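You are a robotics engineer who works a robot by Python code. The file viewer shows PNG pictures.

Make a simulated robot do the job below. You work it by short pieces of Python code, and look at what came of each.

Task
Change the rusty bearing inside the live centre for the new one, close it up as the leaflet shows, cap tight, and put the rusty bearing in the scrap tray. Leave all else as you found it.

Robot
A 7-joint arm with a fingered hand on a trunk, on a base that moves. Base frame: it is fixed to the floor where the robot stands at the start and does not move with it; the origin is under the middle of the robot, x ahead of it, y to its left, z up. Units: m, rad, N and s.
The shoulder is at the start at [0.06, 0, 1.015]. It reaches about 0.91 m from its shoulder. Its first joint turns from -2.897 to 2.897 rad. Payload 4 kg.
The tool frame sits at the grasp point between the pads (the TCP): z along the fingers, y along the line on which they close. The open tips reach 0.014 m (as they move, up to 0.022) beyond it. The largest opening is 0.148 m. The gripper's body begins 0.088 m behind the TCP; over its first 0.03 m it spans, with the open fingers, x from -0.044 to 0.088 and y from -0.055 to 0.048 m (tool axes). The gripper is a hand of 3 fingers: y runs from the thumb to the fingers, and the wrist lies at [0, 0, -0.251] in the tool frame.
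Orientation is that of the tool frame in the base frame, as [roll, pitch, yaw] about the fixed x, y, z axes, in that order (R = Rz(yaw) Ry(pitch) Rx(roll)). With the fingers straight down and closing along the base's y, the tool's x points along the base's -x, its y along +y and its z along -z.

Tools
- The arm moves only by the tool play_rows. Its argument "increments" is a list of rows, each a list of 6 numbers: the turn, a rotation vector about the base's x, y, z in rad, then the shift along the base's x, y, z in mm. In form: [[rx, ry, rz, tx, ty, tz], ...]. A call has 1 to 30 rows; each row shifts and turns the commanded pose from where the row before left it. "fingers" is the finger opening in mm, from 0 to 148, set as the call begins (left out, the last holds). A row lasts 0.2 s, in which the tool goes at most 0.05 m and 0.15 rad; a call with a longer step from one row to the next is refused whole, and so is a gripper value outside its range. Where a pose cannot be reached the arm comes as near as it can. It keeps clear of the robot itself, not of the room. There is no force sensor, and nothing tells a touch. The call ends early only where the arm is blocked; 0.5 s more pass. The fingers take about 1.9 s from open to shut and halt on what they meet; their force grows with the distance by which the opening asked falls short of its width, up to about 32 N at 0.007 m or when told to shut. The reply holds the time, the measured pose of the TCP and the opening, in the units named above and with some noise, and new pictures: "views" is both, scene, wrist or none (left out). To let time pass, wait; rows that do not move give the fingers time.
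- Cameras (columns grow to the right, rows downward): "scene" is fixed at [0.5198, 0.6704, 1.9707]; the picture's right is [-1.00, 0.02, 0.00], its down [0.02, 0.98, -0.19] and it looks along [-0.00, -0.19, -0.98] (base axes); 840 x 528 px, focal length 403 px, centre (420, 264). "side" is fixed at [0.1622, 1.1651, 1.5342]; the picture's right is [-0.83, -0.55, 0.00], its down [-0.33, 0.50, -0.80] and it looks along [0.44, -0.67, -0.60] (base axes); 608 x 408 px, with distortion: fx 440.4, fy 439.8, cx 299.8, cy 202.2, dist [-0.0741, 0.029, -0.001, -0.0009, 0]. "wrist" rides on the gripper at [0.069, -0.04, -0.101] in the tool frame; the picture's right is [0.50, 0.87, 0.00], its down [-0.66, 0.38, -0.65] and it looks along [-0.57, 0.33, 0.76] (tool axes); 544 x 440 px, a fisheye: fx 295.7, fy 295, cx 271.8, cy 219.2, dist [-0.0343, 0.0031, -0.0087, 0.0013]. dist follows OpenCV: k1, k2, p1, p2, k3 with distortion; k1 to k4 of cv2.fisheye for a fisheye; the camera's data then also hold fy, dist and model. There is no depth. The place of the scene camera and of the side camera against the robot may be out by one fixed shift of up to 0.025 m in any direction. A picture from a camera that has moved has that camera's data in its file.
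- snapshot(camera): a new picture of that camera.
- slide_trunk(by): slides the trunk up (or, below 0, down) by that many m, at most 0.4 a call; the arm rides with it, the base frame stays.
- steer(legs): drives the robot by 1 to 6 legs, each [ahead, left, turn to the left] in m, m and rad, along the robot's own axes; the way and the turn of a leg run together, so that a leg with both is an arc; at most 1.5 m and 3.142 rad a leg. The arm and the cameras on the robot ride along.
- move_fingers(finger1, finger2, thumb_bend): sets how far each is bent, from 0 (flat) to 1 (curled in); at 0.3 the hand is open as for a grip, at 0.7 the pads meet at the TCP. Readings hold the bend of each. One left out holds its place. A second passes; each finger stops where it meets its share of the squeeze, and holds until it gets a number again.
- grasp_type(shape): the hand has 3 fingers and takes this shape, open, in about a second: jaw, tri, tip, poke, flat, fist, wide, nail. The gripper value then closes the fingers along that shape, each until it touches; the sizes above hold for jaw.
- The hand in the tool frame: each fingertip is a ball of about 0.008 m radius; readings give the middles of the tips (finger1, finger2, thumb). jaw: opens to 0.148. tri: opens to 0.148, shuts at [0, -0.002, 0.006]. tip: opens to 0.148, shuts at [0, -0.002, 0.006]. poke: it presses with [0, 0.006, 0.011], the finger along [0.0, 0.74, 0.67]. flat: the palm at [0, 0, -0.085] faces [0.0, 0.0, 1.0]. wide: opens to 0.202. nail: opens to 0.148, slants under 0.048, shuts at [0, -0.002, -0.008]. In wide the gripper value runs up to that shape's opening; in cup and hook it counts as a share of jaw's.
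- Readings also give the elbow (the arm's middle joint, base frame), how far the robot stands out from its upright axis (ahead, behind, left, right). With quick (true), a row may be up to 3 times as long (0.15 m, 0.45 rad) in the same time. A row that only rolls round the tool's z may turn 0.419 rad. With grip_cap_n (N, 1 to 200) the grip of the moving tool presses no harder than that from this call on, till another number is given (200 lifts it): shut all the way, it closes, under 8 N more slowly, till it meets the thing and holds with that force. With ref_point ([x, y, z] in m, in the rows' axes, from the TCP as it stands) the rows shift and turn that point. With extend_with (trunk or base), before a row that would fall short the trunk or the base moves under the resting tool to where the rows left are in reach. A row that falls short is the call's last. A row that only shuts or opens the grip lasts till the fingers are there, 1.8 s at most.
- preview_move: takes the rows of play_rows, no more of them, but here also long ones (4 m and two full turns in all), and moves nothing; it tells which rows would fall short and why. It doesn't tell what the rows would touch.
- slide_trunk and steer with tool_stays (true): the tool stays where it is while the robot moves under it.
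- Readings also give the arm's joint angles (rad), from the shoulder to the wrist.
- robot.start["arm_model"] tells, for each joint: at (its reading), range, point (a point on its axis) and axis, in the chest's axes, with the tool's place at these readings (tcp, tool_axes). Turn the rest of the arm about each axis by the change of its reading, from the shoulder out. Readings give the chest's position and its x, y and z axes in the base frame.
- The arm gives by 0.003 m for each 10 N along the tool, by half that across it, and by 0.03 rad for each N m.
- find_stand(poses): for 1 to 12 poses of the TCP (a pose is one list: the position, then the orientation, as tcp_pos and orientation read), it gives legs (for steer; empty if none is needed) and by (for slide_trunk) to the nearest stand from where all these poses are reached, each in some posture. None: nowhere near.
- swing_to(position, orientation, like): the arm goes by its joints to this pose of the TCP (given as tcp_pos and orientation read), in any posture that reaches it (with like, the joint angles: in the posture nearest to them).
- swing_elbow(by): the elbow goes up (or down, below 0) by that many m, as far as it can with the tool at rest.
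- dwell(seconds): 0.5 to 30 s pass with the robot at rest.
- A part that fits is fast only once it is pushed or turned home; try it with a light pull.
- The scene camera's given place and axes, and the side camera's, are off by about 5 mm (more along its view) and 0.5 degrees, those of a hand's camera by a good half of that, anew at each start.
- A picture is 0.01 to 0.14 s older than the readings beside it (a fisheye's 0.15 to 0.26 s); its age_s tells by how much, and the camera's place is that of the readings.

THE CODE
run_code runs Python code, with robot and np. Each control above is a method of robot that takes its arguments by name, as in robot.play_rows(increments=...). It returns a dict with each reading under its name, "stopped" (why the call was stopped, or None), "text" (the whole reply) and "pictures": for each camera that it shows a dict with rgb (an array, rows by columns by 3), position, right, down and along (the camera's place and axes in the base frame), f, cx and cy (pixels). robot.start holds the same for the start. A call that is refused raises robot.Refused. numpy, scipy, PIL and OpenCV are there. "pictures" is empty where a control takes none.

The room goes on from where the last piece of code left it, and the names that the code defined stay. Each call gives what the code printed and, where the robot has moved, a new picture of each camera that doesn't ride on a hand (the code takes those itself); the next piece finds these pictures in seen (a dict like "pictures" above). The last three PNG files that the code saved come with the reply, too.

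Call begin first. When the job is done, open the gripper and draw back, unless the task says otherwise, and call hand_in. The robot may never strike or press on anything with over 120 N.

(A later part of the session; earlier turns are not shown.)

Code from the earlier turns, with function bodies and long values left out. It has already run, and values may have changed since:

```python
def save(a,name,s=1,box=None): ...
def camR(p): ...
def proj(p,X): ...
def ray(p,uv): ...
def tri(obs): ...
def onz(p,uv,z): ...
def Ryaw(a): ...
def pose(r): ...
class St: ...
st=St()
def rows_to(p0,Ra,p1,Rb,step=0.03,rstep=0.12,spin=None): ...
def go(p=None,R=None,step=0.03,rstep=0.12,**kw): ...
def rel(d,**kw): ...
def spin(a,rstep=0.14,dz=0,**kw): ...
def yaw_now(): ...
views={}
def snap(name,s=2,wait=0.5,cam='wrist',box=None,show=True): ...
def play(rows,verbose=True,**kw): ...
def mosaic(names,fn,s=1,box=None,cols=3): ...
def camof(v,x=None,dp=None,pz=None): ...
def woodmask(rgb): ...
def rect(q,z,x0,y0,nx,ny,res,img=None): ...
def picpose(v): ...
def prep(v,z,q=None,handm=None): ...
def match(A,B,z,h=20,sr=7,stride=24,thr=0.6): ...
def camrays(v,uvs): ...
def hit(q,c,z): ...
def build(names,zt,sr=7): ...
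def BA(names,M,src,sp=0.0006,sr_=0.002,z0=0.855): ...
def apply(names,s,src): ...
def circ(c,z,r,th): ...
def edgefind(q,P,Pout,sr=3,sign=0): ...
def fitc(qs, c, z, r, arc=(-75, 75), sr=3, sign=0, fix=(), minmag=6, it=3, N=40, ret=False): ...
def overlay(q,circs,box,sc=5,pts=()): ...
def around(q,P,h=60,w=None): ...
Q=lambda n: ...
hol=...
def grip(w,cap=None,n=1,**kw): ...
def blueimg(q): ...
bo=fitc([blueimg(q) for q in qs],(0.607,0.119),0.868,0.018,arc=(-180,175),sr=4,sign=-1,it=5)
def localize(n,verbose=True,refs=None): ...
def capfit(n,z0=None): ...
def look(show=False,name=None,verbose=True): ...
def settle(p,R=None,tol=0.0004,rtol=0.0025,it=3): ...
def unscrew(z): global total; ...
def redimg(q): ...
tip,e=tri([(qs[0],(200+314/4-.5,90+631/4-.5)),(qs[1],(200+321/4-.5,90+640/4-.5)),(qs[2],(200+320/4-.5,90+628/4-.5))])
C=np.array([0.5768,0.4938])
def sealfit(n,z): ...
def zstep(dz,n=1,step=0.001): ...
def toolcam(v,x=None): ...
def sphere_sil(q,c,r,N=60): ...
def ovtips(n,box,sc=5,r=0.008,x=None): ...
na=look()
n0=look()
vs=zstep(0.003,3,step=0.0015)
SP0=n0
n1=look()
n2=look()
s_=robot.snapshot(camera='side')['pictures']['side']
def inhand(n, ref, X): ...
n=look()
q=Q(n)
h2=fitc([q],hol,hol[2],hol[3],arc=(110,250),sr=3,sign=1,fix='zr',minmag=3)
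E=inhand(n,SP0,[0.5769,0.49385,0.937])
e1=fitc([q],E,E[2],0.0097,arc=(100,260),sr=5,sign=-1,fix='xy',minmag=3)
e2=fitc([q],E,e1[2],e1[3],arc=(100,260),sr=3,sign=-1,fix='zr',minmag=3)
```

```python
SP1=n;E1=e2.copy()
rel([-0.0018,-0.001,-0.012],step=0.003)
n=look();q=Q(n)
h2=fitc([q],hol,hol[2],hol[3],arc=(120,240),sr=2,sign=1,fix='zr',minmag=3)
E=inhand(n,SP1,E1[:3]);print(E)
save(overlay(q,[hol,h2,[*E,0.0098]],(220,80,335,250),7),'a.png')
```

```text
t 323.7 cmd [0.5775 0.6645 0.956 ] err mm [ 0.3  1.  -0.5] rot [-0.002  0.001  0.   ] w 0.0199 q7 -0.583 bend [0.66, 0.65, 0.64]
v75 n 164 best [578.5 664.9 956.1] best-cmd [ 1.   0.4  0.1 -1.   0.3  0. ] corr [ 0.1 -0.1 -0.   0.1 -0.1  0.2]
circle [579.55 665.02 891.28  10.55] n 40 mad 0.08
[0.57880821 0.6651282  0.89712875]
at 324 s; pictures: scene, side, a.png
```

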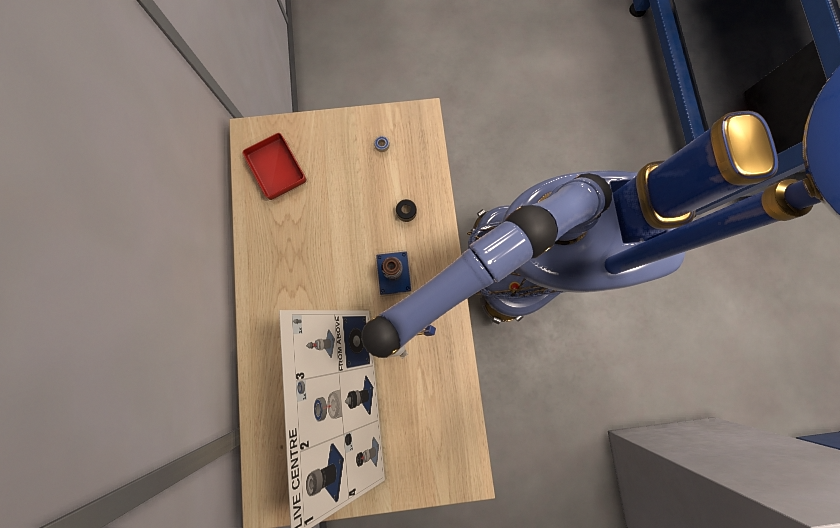

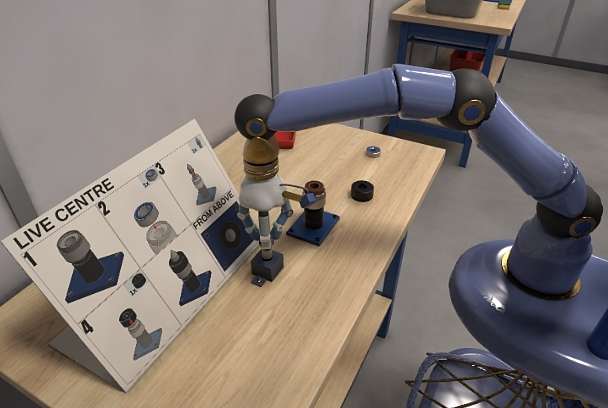

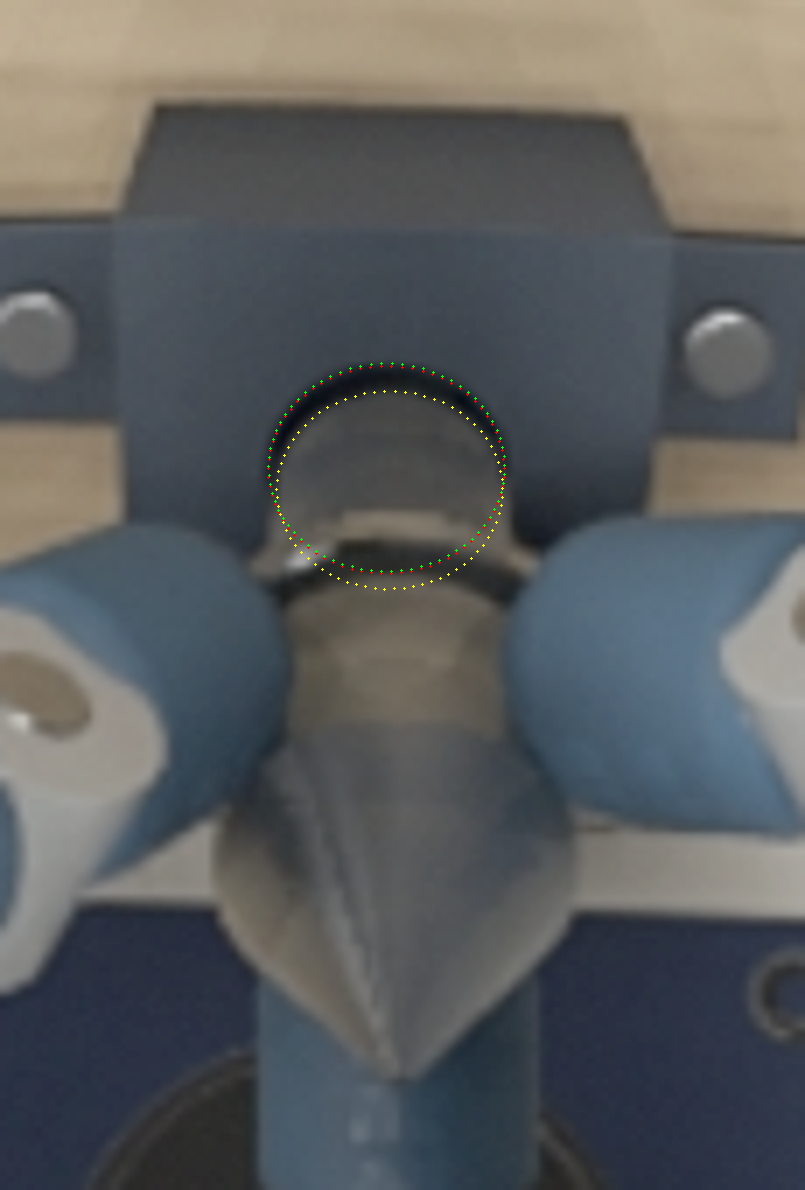

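```python
rel([0.0005,0,-0.002],verbose=False)
vs=zstep(-0.002,5)
mosaic([vs[0],vs[2],vs[4]],'m.png',5,(220,80,335,250),cols=3)
```

```text
v76 cmd z 952.0 best [579.2 664.5 952.8] dz 0.8 w 0.0199
v77 cmd z 950.0 best [578.8 664.3 949.9] dz -0.1 w 0.0204
v78 cmd z 948.0 best [579.  664.6 948.5] dz 0.5 w 0.0204
v79 cmd z 946.0 best [578.7 664.3 946.3] dz 0.3 w 0.0204
v80 cmd z 944.0 best [579.  664.3 944.7] dz 0.7 w 0.0204
at 331 s; pictures: scene, side, m.png
```

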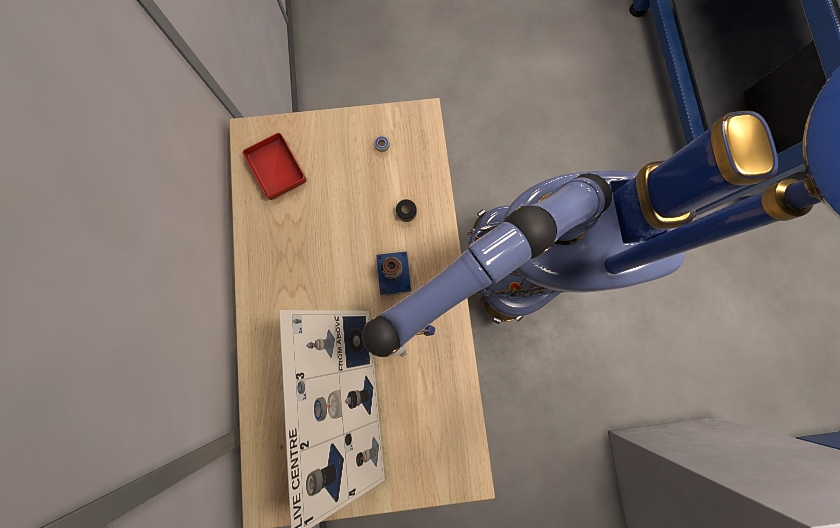

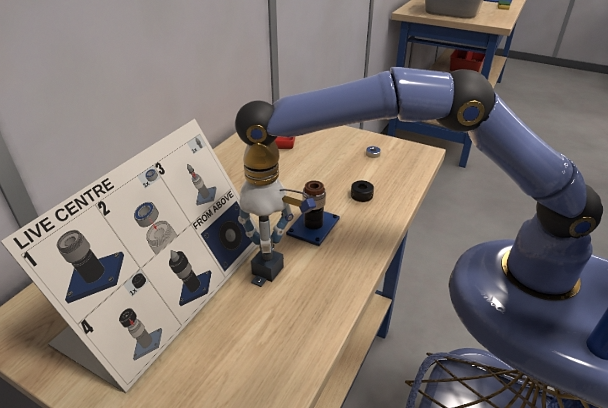

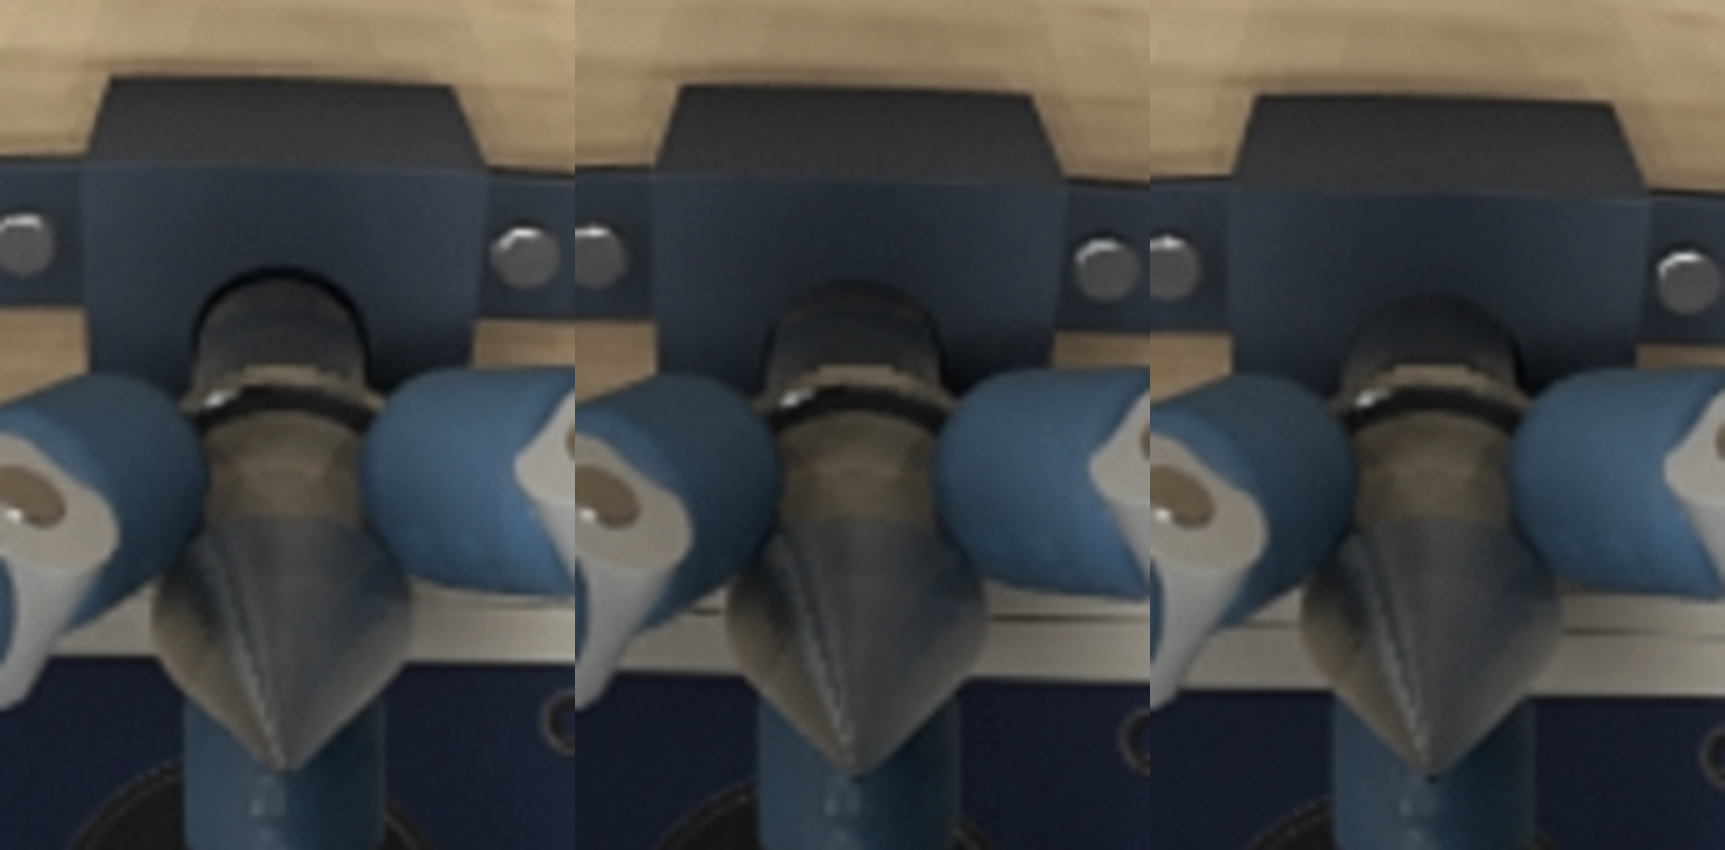

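```python
def lower(zmin,dz=0.002,lim=0.0018,base=0.0):
    while st.p[2]-dz>=zmin-1e-6:
        v=zstep(-dz)[0]
        if views[v]['best'][0][2]-st.p[2]>lim+base: print('contact');break
    return v
rel([0.0003,0.0002,-0.008],step=0.002)
v=lower(0.914,0.002,0.002)
mosaic([v],'m.png',5,(220,80,335,250),cols=1)
```

```text
t 332.0 cmd [0.5783 0.6647 0.936 ] err mm [ 0.3 -0.7  0.5] rot [0. 0. 0.] w 0.0204 q7 -0.585 bend [0.66, 0.65, 0.64]
v81 cmd z 934.0 best [579.2 664.2 934.3] dz 0.3 w 0.0204
v82 cmd z 932.0 best [579.4 664.3 932.3] dz 0.3 w 0.0204
v83 cmd z 930.0 best [579.4 663.6 930.3] dz 0.3 w 0.0204
v84 cmd z 928.0 best [579.7 664.  927.9] dz -0.1 w 0.0205
v85 cmd z 926.0 best [579.5 664.1 926.3] dz 0.3 w 0.0205
v86 cmd z 924.0 best [579.2 664.  924.4] dz 0.4 w 0.0205
v87 cmd z 922.0 best [579.5 664.6 922.1] dz 0.1 w 0.0205
v88 cmd z 920.0 best [579.6 663.9 921.1] dz 1.1 w 0.0205
v89 cmd z 918.0 best [579.5 664.2 918.4] dz 0.4 w 0.0205
v90 cmd z 916.0 best [579.4 663.9 917.6] dz 1.6 w 0.0204
v91 cmd z 914.0 best [579.3 664.  917.2] dz 3.2 w 0.0208
contact
at 345 s; pictures: scene, side, m.png
```

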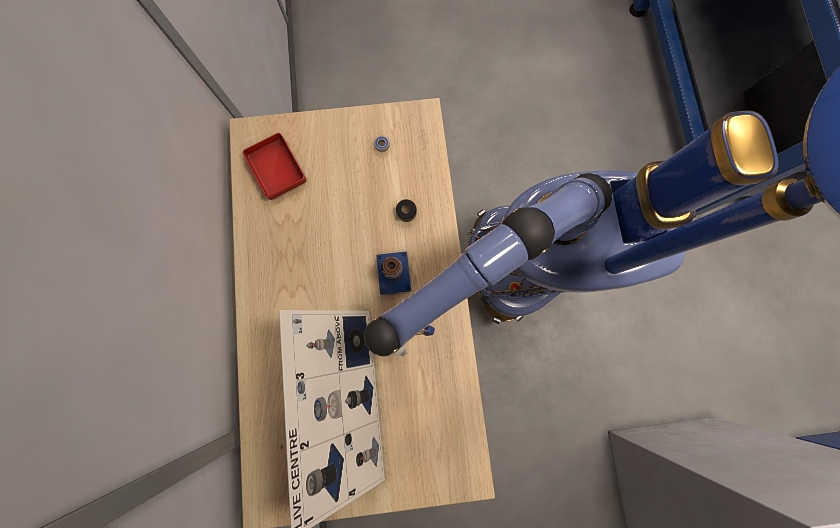

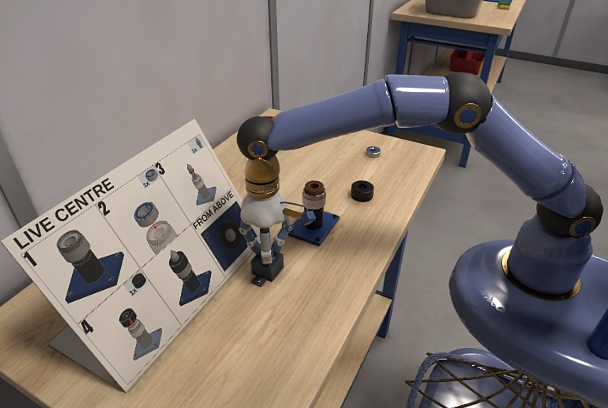

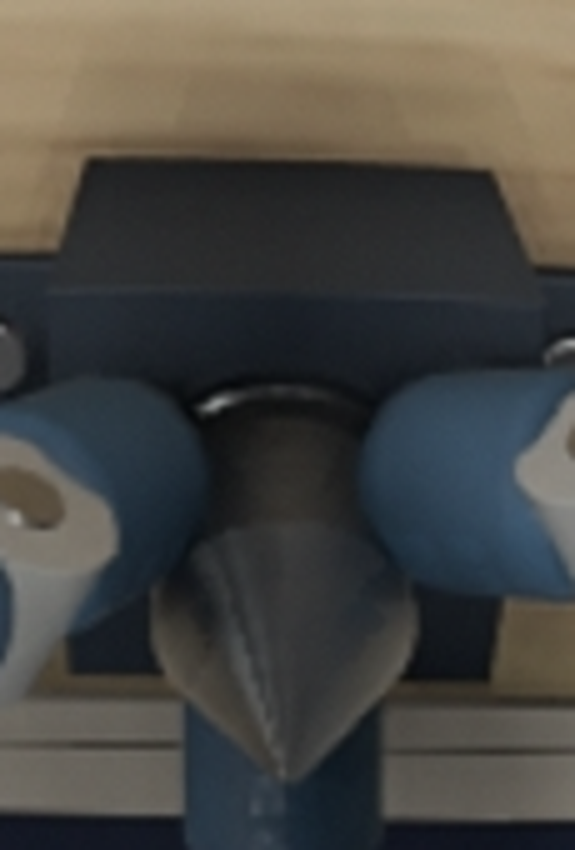

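```python
rel([0,0,0.003],verbose=False)
grip(48);SPH=look()
rel([0,0,0.05],step=0.012)
go([hol[0],hol[1]-0.02,1.03])
go([C[0],C[1],1.03],fingers=66)
go([C[0],C[1],0.995],step=0.012)
n=settle([C[0],C[1],0.979],Ryaw(-0.4),rtol=0.008,it=3)
q=Q(n)
s1=fitc([redimg(q)],C,0.9707,0.0178,arc=(-180,175),sr=3,sign=1,it=4,fix='r')
s2=fitc([redimg(q)],s1,s1[2],0.0132,arc=(-180,175),sr=3,sign=-1,it=4,fix='z')
save(np.hstack([overlay(q,[s1,s2],(170,90,380,280),5),overlay(Q(SPH),[],(200,90,360,280),5)]),'a.png')
```

```text
t 346.6 grip 48 -> 0.0474 [0.57, 0.57, 0.57] [[26.8, 15.9, 5.2], [-26.7, 15.4, 5.6], [0.3, -31.4, 6.0]]
v92 n 116 best [579.4 664.1 917.9] best-cmd [ 1.1 -0.7  0.9  0.1 -0.1  0.1] corr [ 0.6 -0.3  0.6  0.1 -0.   0.3]
t 348.6 cmd [0.5783 0.6647 0.967 ] err mm [ 0.7 -0.  -0.4] rot [0. 0. 0.] w 0.0475 q7 -0.581 bend [0.57, 0.57, 0.57]
t 349.7 cmd [0.5798 0.645  1.03  ] err mm [-1.  -1.   1.1] rot [0. 0. 0.] w 0.0475 q7 -0.611 bend [0.57, 0.57, 0.57]
t 351.3 cmd [0.5768 0.4938 1.03  ] err mm [1.7 0.  0.5] rot [0.003 0.001 0.   ] w 0.0645 q7 -0.874 bend [0.53, 0.52, 0.53]
t 352.4 cmd [0.5768 0.4938 0.995 ] err mm [ 1.3 -1.4 -1. ] rot [-0.002  0.001  0.   ] w 0.0645 q7 -0.873 bend [0.53, 0.52, 0.53]
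v93 n 292 best [577.8 493.3 994.7] best-cmd [ 1.  -0.5 -0.3  0.7 -0.5  0.2] corr [ 0.1  1.1 -0.1  0.4 -0.3  0.2]
v94 n 221 best [576.4 494.3 979.7] best-cmd [-0.4  0.5  0.7 -0.2  3.8 -2.1] corr [ 0.1  0.2 -0.2 -0.1  0.2 -0.8]
v95 n 200 best [576.5 493.5 978.3] best-cmd [-0.3 -0.3 -0.7 -0.8 -4.1 -2.2] corr [ 0.1 -0.5  0.3 -1.  -0.8 -0.1]
circle [577.53 494.36 968.91  17.8 ] n 40 mad 0.16
circle [577.9  494.44 968.91  13.97] n 40 mad 0.09
at 355 s; pictures: scene, side, a.png
```

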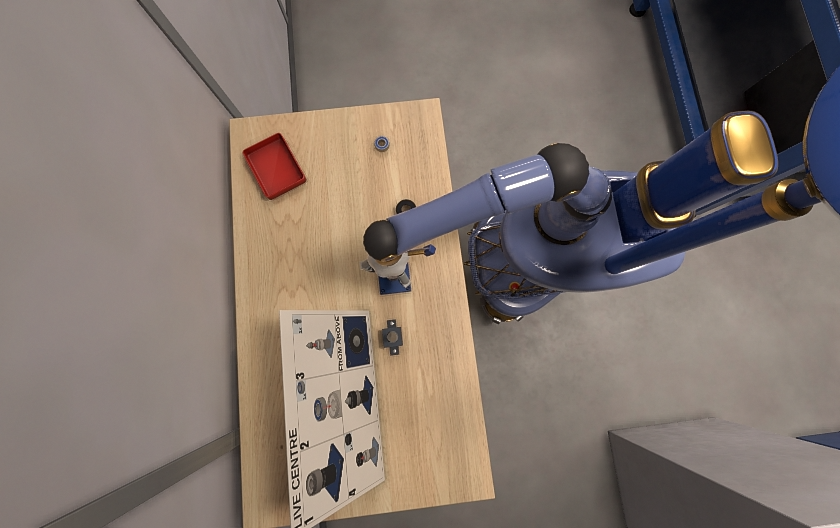

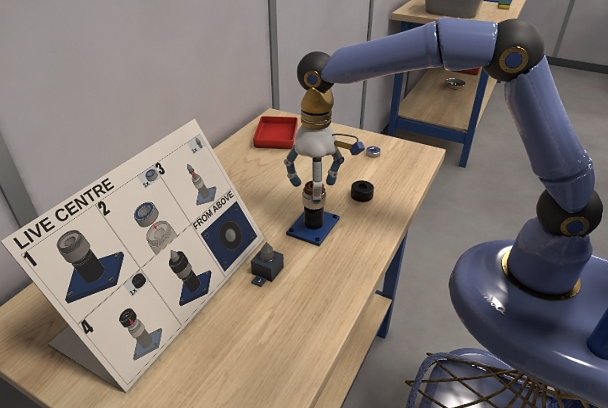

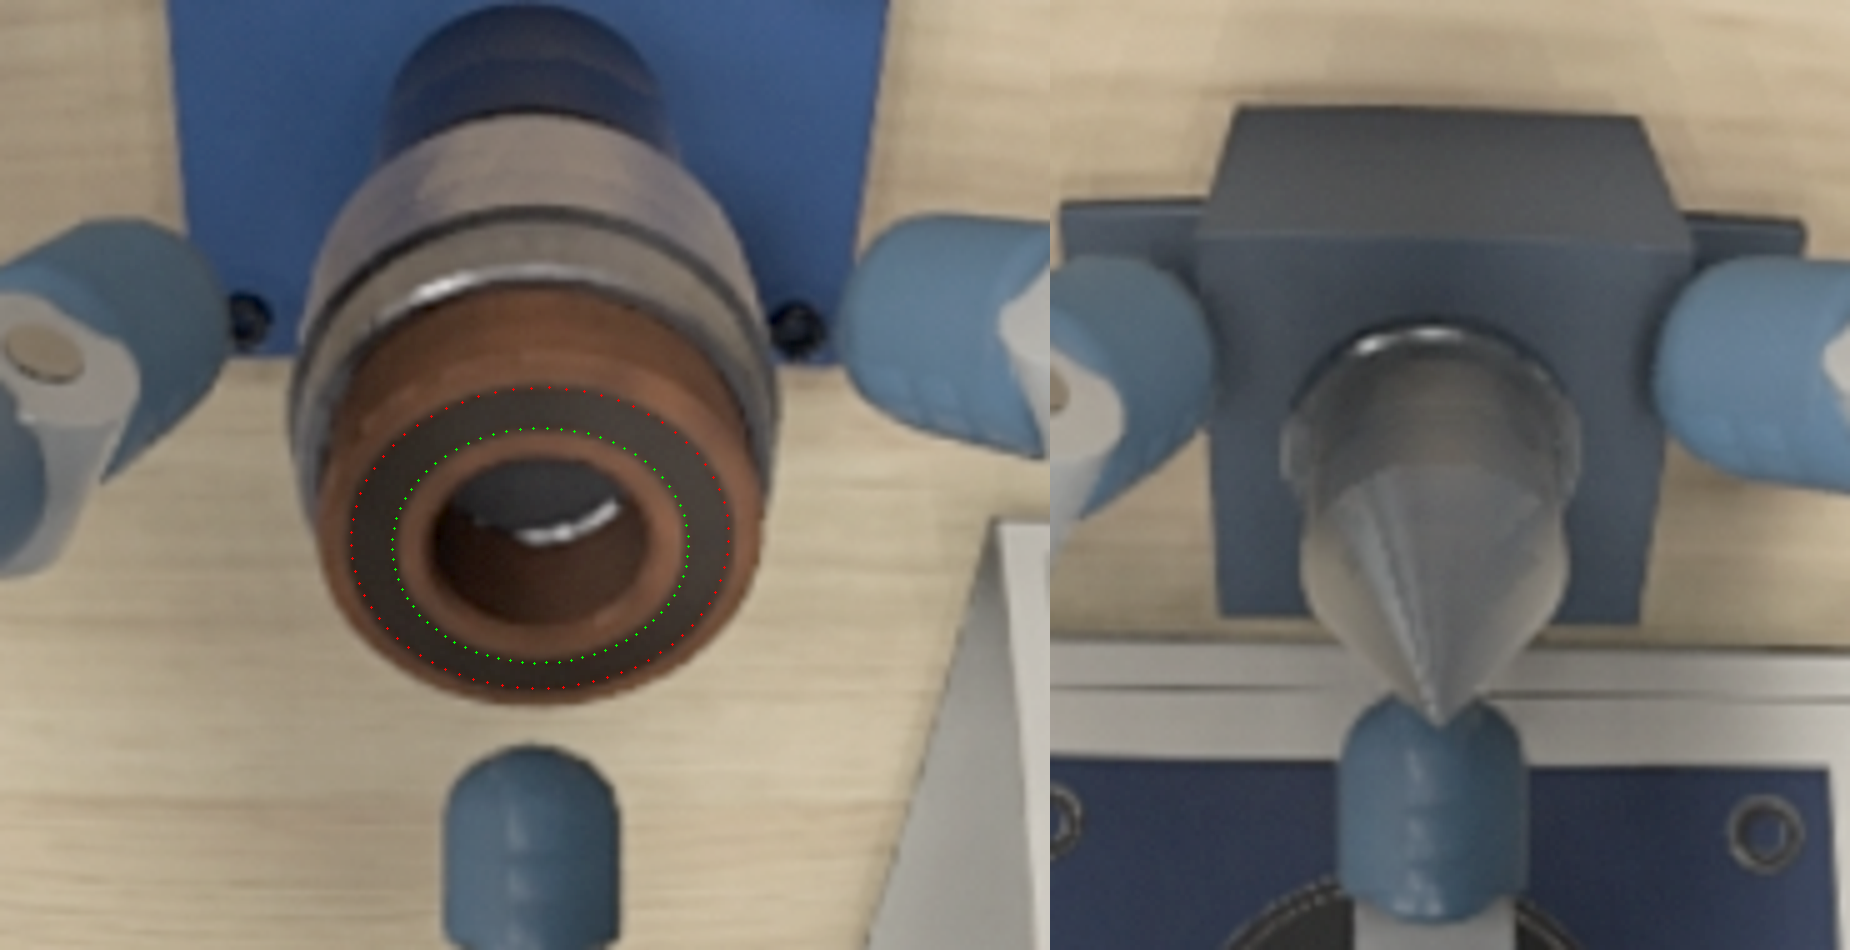

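```python
RB0=n
grip(54);grip(0,cap=12,n=2);grip(0,n=2)
n0=look()
vs=zstep(0.003,3,step=0.0015)
mosaic([n0,vs[0],vs[-1]],'m.png',3.3,(185,80,365,270),cols=3)
```

```text
t 355.8 grip 54 -> 0.052 [0.56, 0.56, 0.56] [[28.9, 17.0, 5.8], [-29.4, 17.6, 5.4], [0.1, -34.2, 5.8]]
t 357.1 grip 0 -> 0.0367 [0.6, 0.6, 0.6] [[23.1, 12.5, 6.5], [-22.9, 13.3, 6.2], [0.3, -26.6, 6.6]]
t 357.6 grip 0 -> 0.0372 [0.6, 0.6, 0.6] [[23.1, 12.5, 6.5], [-22.9, 13.3, 6.2], [0.3, -26.6, 6.6]]
v96 n 249 best [577.1 493.3 978.3] best-cmd [ 0.6 -0.2 -0.   0.4  0.7  0.1] corr [-0.1  0.   0.  -0.6 -0.3  0.2]
v97 cmd z 981.3 best [577.  493.4 981.1] dz -0.2 w 0.0372
v98 cmd z 984.3 best [577.3 493.6 984.4] dz 0.1 w 0.0373
v99 cmd z 987.3 best [577.1 493.  987.7] dz 0.4 w 0.0373
at 362 s; pictures: scene, side, m.png
```

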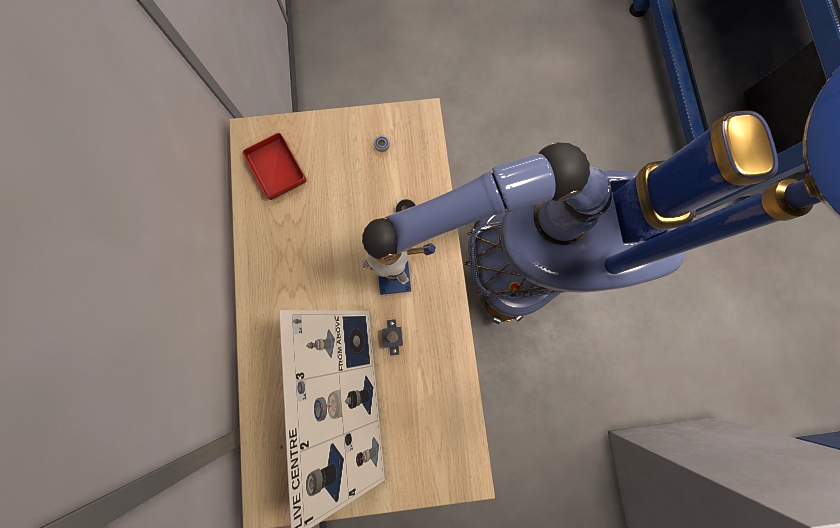

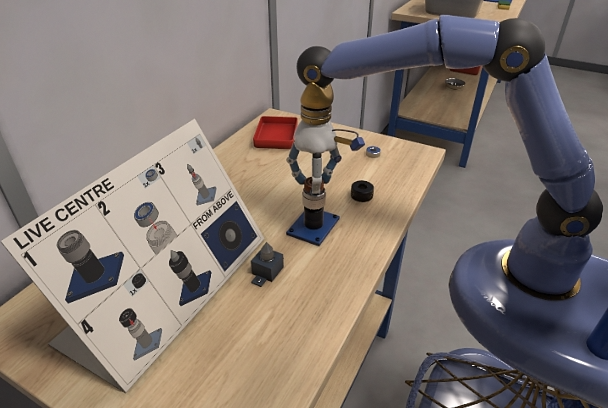

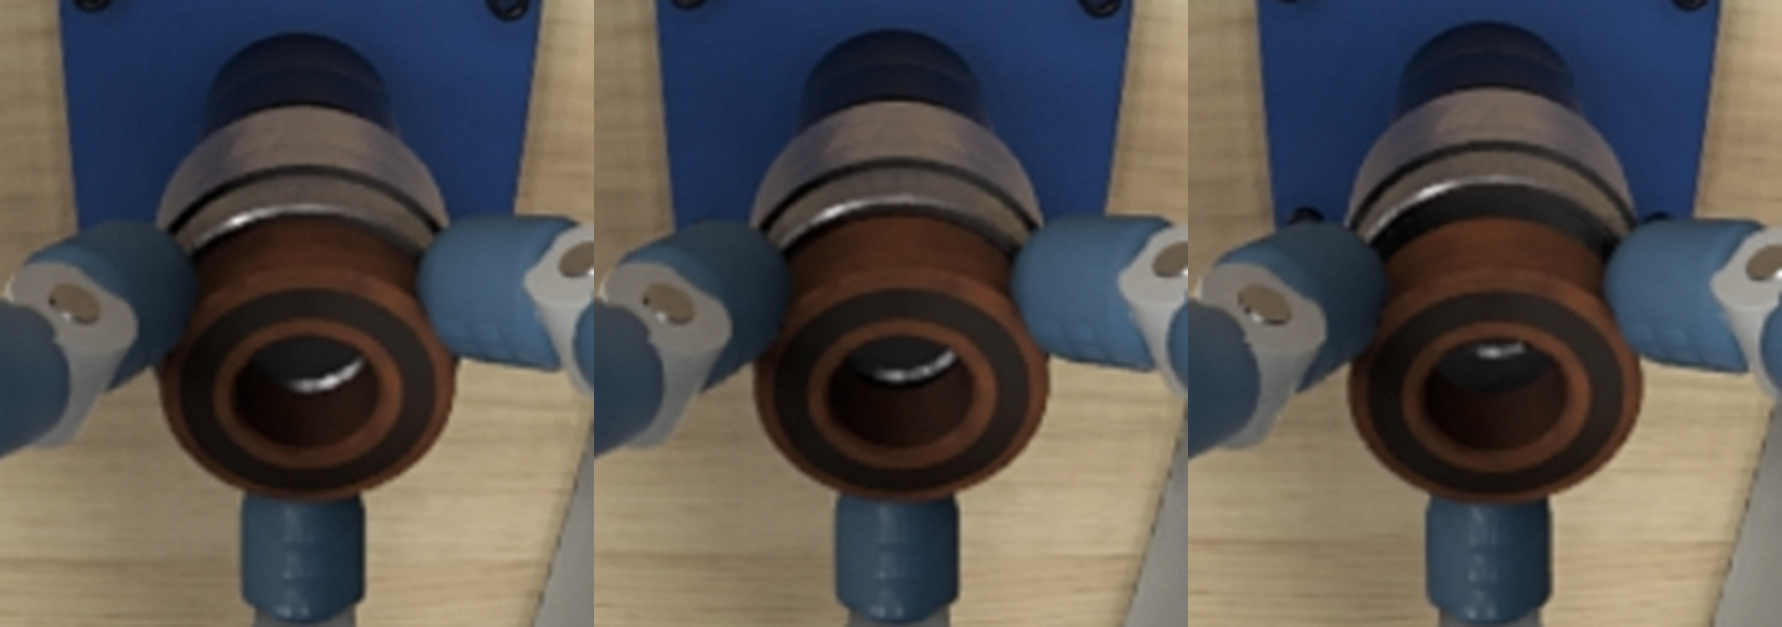

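```python
RB1=n0
rel([0,0,0.035],step=0.008)
go([0.66,0.26,1.0],step=0.025)
go([0.66,0.26,0.89],step=0.02)
n=settle([0.66,0.26,0.884],st.R,rtol=1,it=2)
v=lower(0.874,0.0015,0.0012)
grip(66);n=look()
rel([0,0,0.04],step=0.012);RBV=look()
mosaic([v,n,RBV],'m.png',3,(175,70,375,270),cols=3)
```

```text
t 363.3 cmd [0.5765 0.4935 1.0223] err mm [-0.8 -0.3  0.5] rot [ 0.002  0.    -0.   ] w 0.0373 q7 -0.86 bend [0.6, 0.6, 0.6]
t 365.7 cmd [0.66 0.26 1.  ] err mm [ 1.4 -0.2  1. ] rot [ 0.004  0.002 -0.   ] w 0.0373 q7 -1.351 bend [0.6, 0.6, 0.6]
t 367.2 cmd [0.66 0.26 0.89] err mm [-0.7  1.2 -0.4] rot [ 0.002  0.    -0.   ] w 0.0373 q7 -1.353 bend [0.6, 0.6, 0.6]
v100 n 134 best [660.7 260.4 890.7] best-cmd [ 0.7  0.4  0.7  0.2  0.6 -0. ] corr [-0.1 -0.7 -0.4 -0.5 -0.1  0.9]
v101 n 114 best [659.9 260.  884.2] best-cmd [-0.1 -0.   0.2  1.7 -0.1  0.1] corr [-0.  -0.4  0.3 -0.5 -0.   0.9]
v102 cmd z 882.7 best [660.3 259.  882.5] dz -0.3 w 0.0367
v103 cmd z 881.2 best [660.6 259.1 881.8] dz 0.5 w 0.0367
v104 cmd z 879.7 best [659.7 259.3 880.2] dz 0.4 w 0.0367
v105 cmd z 878.2 best [660.1 259.3 878.6] dz 0.3 w 0.0367
v106 cmd z 876.7 best [660.2 259.5 876.7] dz -0.1 w 0.0367
v107 cmd z 875.2 best [660.3 259.6 876.5] dz 1.2 w 0.0367
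contact
t 377.2 grip 66 -> 0.0653 [0.52, 0.52, 0.52] [[36.1, 20.9, 5.6], [-33.8, 21.2, 6.6], [-0.3, -40.7, 6.3]]
v108 n 65 best [660.3 259.6 876.1] best-cmd [ 0.4 -0.4  0.8 -1.1  0.9 -0.1] corr [-0.2 -0.5 -0.3 -0.1 -0.   0.5]
t 378.9 cmd [0.6599 0.26   0.9152] err mm [1.  1.5 0.4] rot [-0. -0. -0.] w 0.0653 q7 -1.349 bend [0.52, 0.52, 0.52]
v109 n 148 best [659.9 259.8 915.9] best-cmd [-0.  -0.2  0.7 -0.9  0.4 -0. ] corr [-0.3 -0.7 -0.1 -0.5 -0.1  0.9]
at 379 s; pictures: scene, side, m.png
```

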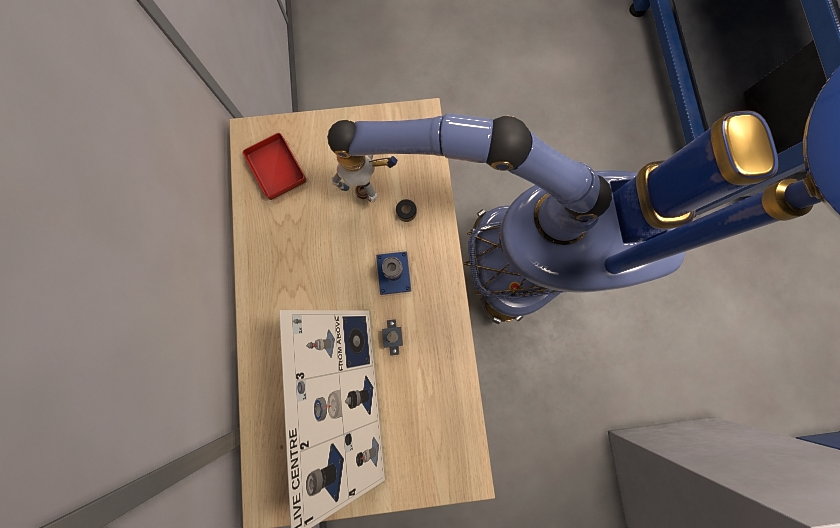

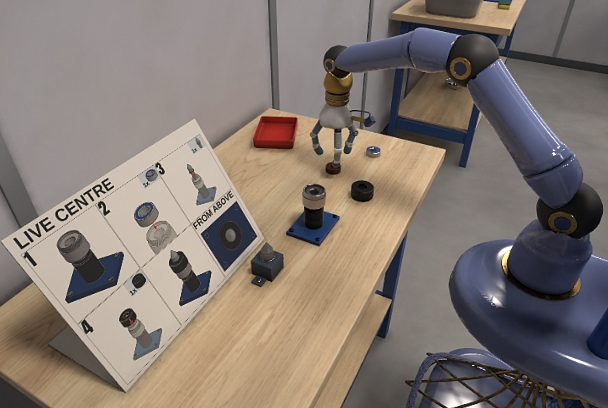

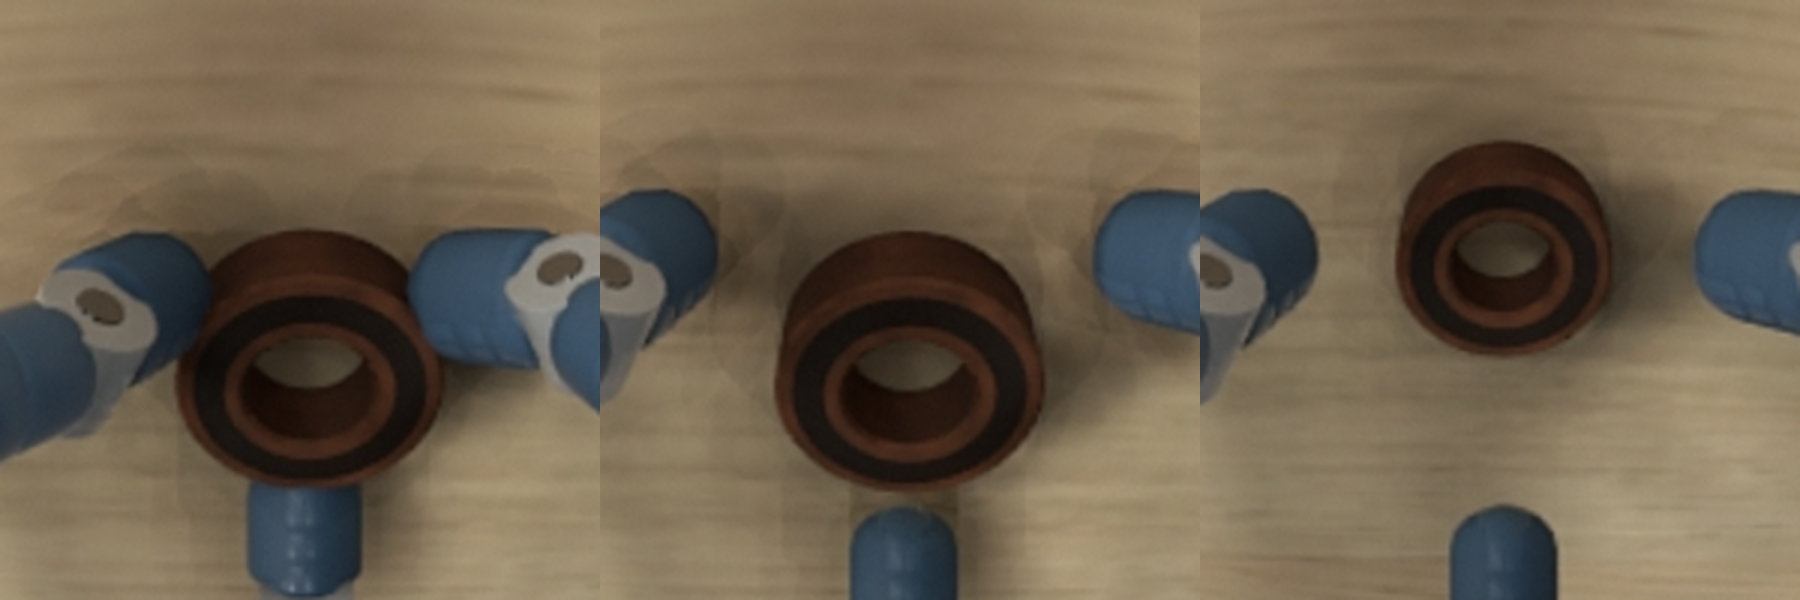

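```python
go([0.65,0.28,1.02],step=0.025)
go([C[0],C[1],1.02],fingers=100)
go([C[0],C[1],0.99],step=0.015)
o=[look()]
spin(-1.3,rstep=0.2);o.append(look())
spin(-1.3,rstep=0.2);o.append(look())
spin(2.6,rstep=0.2)
qs=[Q(n) for n in o]
save(np.hstack([overlay(q,[],(210,90,345,230),4.6) for q in qs]),'a.png')
```

```text
t 380.9 cmd [0.65 0.28 1.02] err mm [-0.1  0.1  0.2] rot [-0. -0. -0.] w 0.0654 q7 -1.306 bend [0.52, 0.52, 0.52]
t 383.0 cmd [0.5768 0.4938 1.02  ] err mm [-0.6 -0.5  0.7] rot [-0.003 -0.001 -0.002] w 0.0992 q7 -0.866 bend [0.43, 0.43, 0.44]
t 383.9 cmd [0.5768 0.4938 0.99  ] err mm [-0.5  1.   0.8] rot [-0.002  0.003  0.003] w 0.0992 q7 -0.867 bend [0.43, 0.43, 0.44]
v110 n 285 best [575.9 493.6 990.7] best-cmd [-0.9 -0.2  0.7 -1.7  0.5 -0. ] corr [-0.  -0.6 -0.3 -0.4 -1.  -0.5]
t 386.1 cmd [0.5768 0.4938 0.99  ] err mm [-0.1  1.   0.4] rot [-0.001  0.003  0.001] w 0.0992 q7 0.358 bend [0.43, 0.43, 0.44]
v111 n 272 best [576.5 493.5 990.3] best-cmd [-0.3 -0.3  0.3 -0.3  4.3  2.7] corr [-0.3 -0.8 -0.  -0.1  0.3 -2.2]
t 388.6 cmd [0.5768 0.4938 0.99  ] err mm [-0.2  0.5  1.1] rot [0.004 0.001 0.007] w 0.0992 q7 1.548 bend [0.43, 0.43, 0.44]
v112 n 426 best [576.4 493.6 990.5] best-cmd [-0.4 -0.2  0.5  6.3  0.2  1.9] corr [ 0.  -0.6 -0.2  1.2 -0.1 -0.8]
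t 392.0 cmd [0.5768 0.4938 0.99  ] err mm [-0.7  1.1  0.6] rot [-0.001 -0.002  0.007] w 0.0992 q7 -0.864 bend [0.43, 0.43, 0.44]
at 392 s; pictures: scene, side, a.png
```

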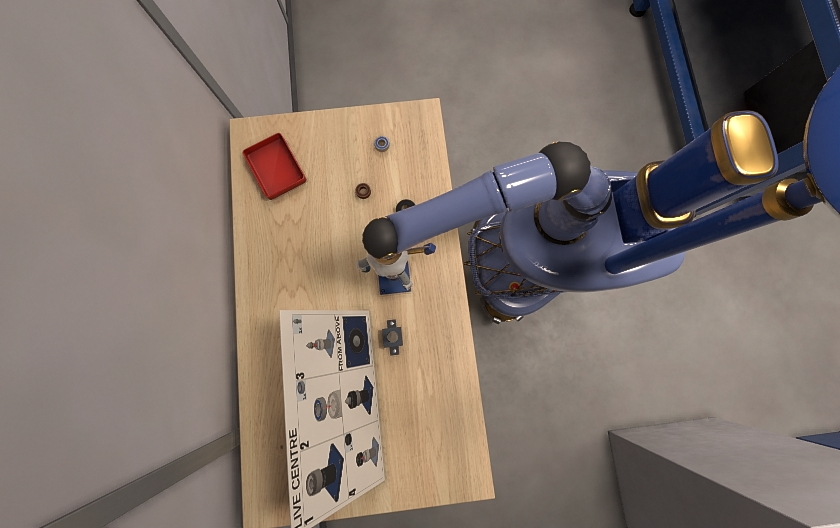

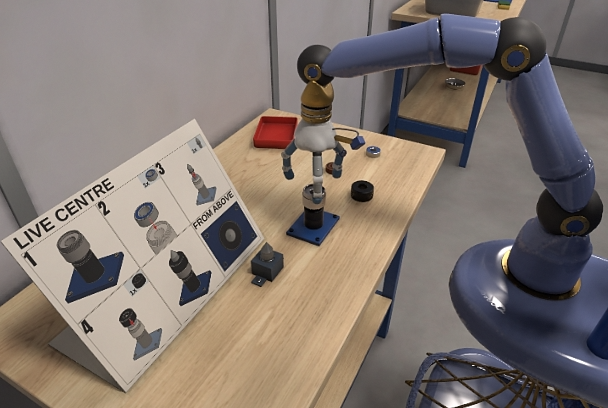

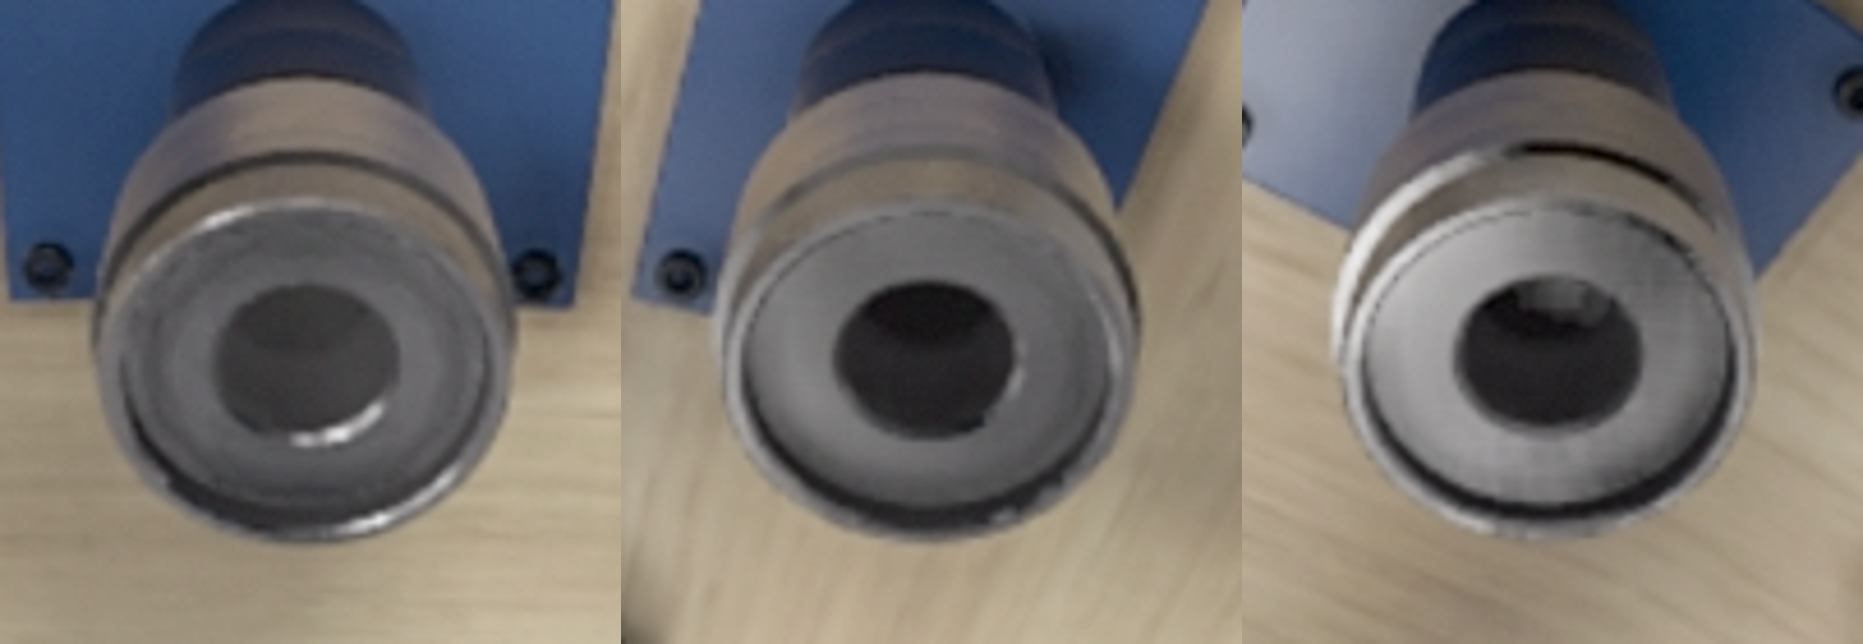

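```python
hb=fitc(qs,C,0.9545,0.011,arc=(90,270),sr=3,sign=1,it=4,minmag=3)
fl=fitc(qs[1:],C,0.9545,0.0215,arc=(-80,80),sr=3,sign=-1,it=4,minmag=3,fix='xy')
ro=fitc(qs,C,0.958,0.024,arc=(-70,70),sr=2,sign=0,it=4,minmag=3)
save(np.hstack([overlay(q,[hb,fl,ro],(210,90,345,230),4.6) for q in qs]),'a.png')
SEAT=o
rel([0,0,0.03],step=0.015)
go([0.60,0.13,1.0],fingers=66)
go([0.608,0.1194,0.91],step=0.02)
n=settle([0.608,0.1194,0.895],Ryaw(-0.4),rtol=0.008,it=2)
nb=fitc([blueimg(Q(n))],bo,bo[2],bo[3],arc=(-180,175),sr=3,sign=-1,fix='zr')
n=settle([nb[0],nb[1],0.8775],st.R,rtol=0.008,it=3)
nb=fitc([blueimg(Q(n))],bo,bo[2],bo[3],arc=(-180,175),sr=3,sign=-1,fix='zr')
save(overlay(Q(n),[nb],(170,90,380,280),4),'b.png')
```

```text
circle [576.78 493.73 954.47  11.05] n 120 mad 0.34
circle [576.8  493.8  954.98  21.08] n 80 mad 0.13
circle [577.93 493.99 958.47  22.76] n 120 mad 0.83
t 392.9 cmd [0.5768 0.4938 1.02  ] err mm [1.2 0.5 2.1] rot [-0.    -0.004  0.001] w 0.0992 q7 -0.859 bend [0.43, 0.43, 0.44]
t 395.9 cmd [0.6  0.13 1.  ] err mm [0.5 0.  2.1] rot [-0.001  0.004  0.001] w 0.0656 q7 -1.627 bend [0.52, 0.52, 0.52]
t 397.3 cmd [0.608  0.1194 0.91  ] err mm [ 0.3  0.6 -0.5] rot [-0.004  0.003  0.001] w 0.0656 q7 -1.66 bend [0.52, 0.52, 0.52]
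v113 n 82 best [607.6 119.7 910.9] best-cmd [-0.4  0.3  0.9 -4.5  1.1 -0.2] corr [-0.5 -0.3  0.6  0.1  0.2  0.2]
v114 n 65 best [607.7 119.2 896.1] best-cmd [-0.3 -0.2  1.1  3.1 -2.6  4. ] corr [-0.4  0.2  0.5  0.3  0.2 -0.3]
circle [607.93 119.6  869.75  18.14] n 40 mad 0.17
v115 n 66 best [607.9 119.1 895.6] best-cmd [ 0.2 -0.2 -0.5 -0.2 -0.2 -0.3] corr [-0.2  0.   0.   0.2  0.1 -0.6]
v116 n 41 best [609.  119.3 877.3] best-cmd [ 1.1 -0.3 -0.2 -1.5 -0.2 -0.5] corr [-0.1 -0.5  0.1  0.   0.  -0.2]
v117 n 39 best [607.6 120.5 877.6] best-cmd [-0.3  0.9  0.1 -1.6  0.3 -0.3] corr [-0.5 -0.3  0.6  0.2  0.2 -0.1]
circle [607.79 120.   869.75  18.14] n 40 mad 0.14
at 402 s; pictures: scene, side, a.png, b.png
```

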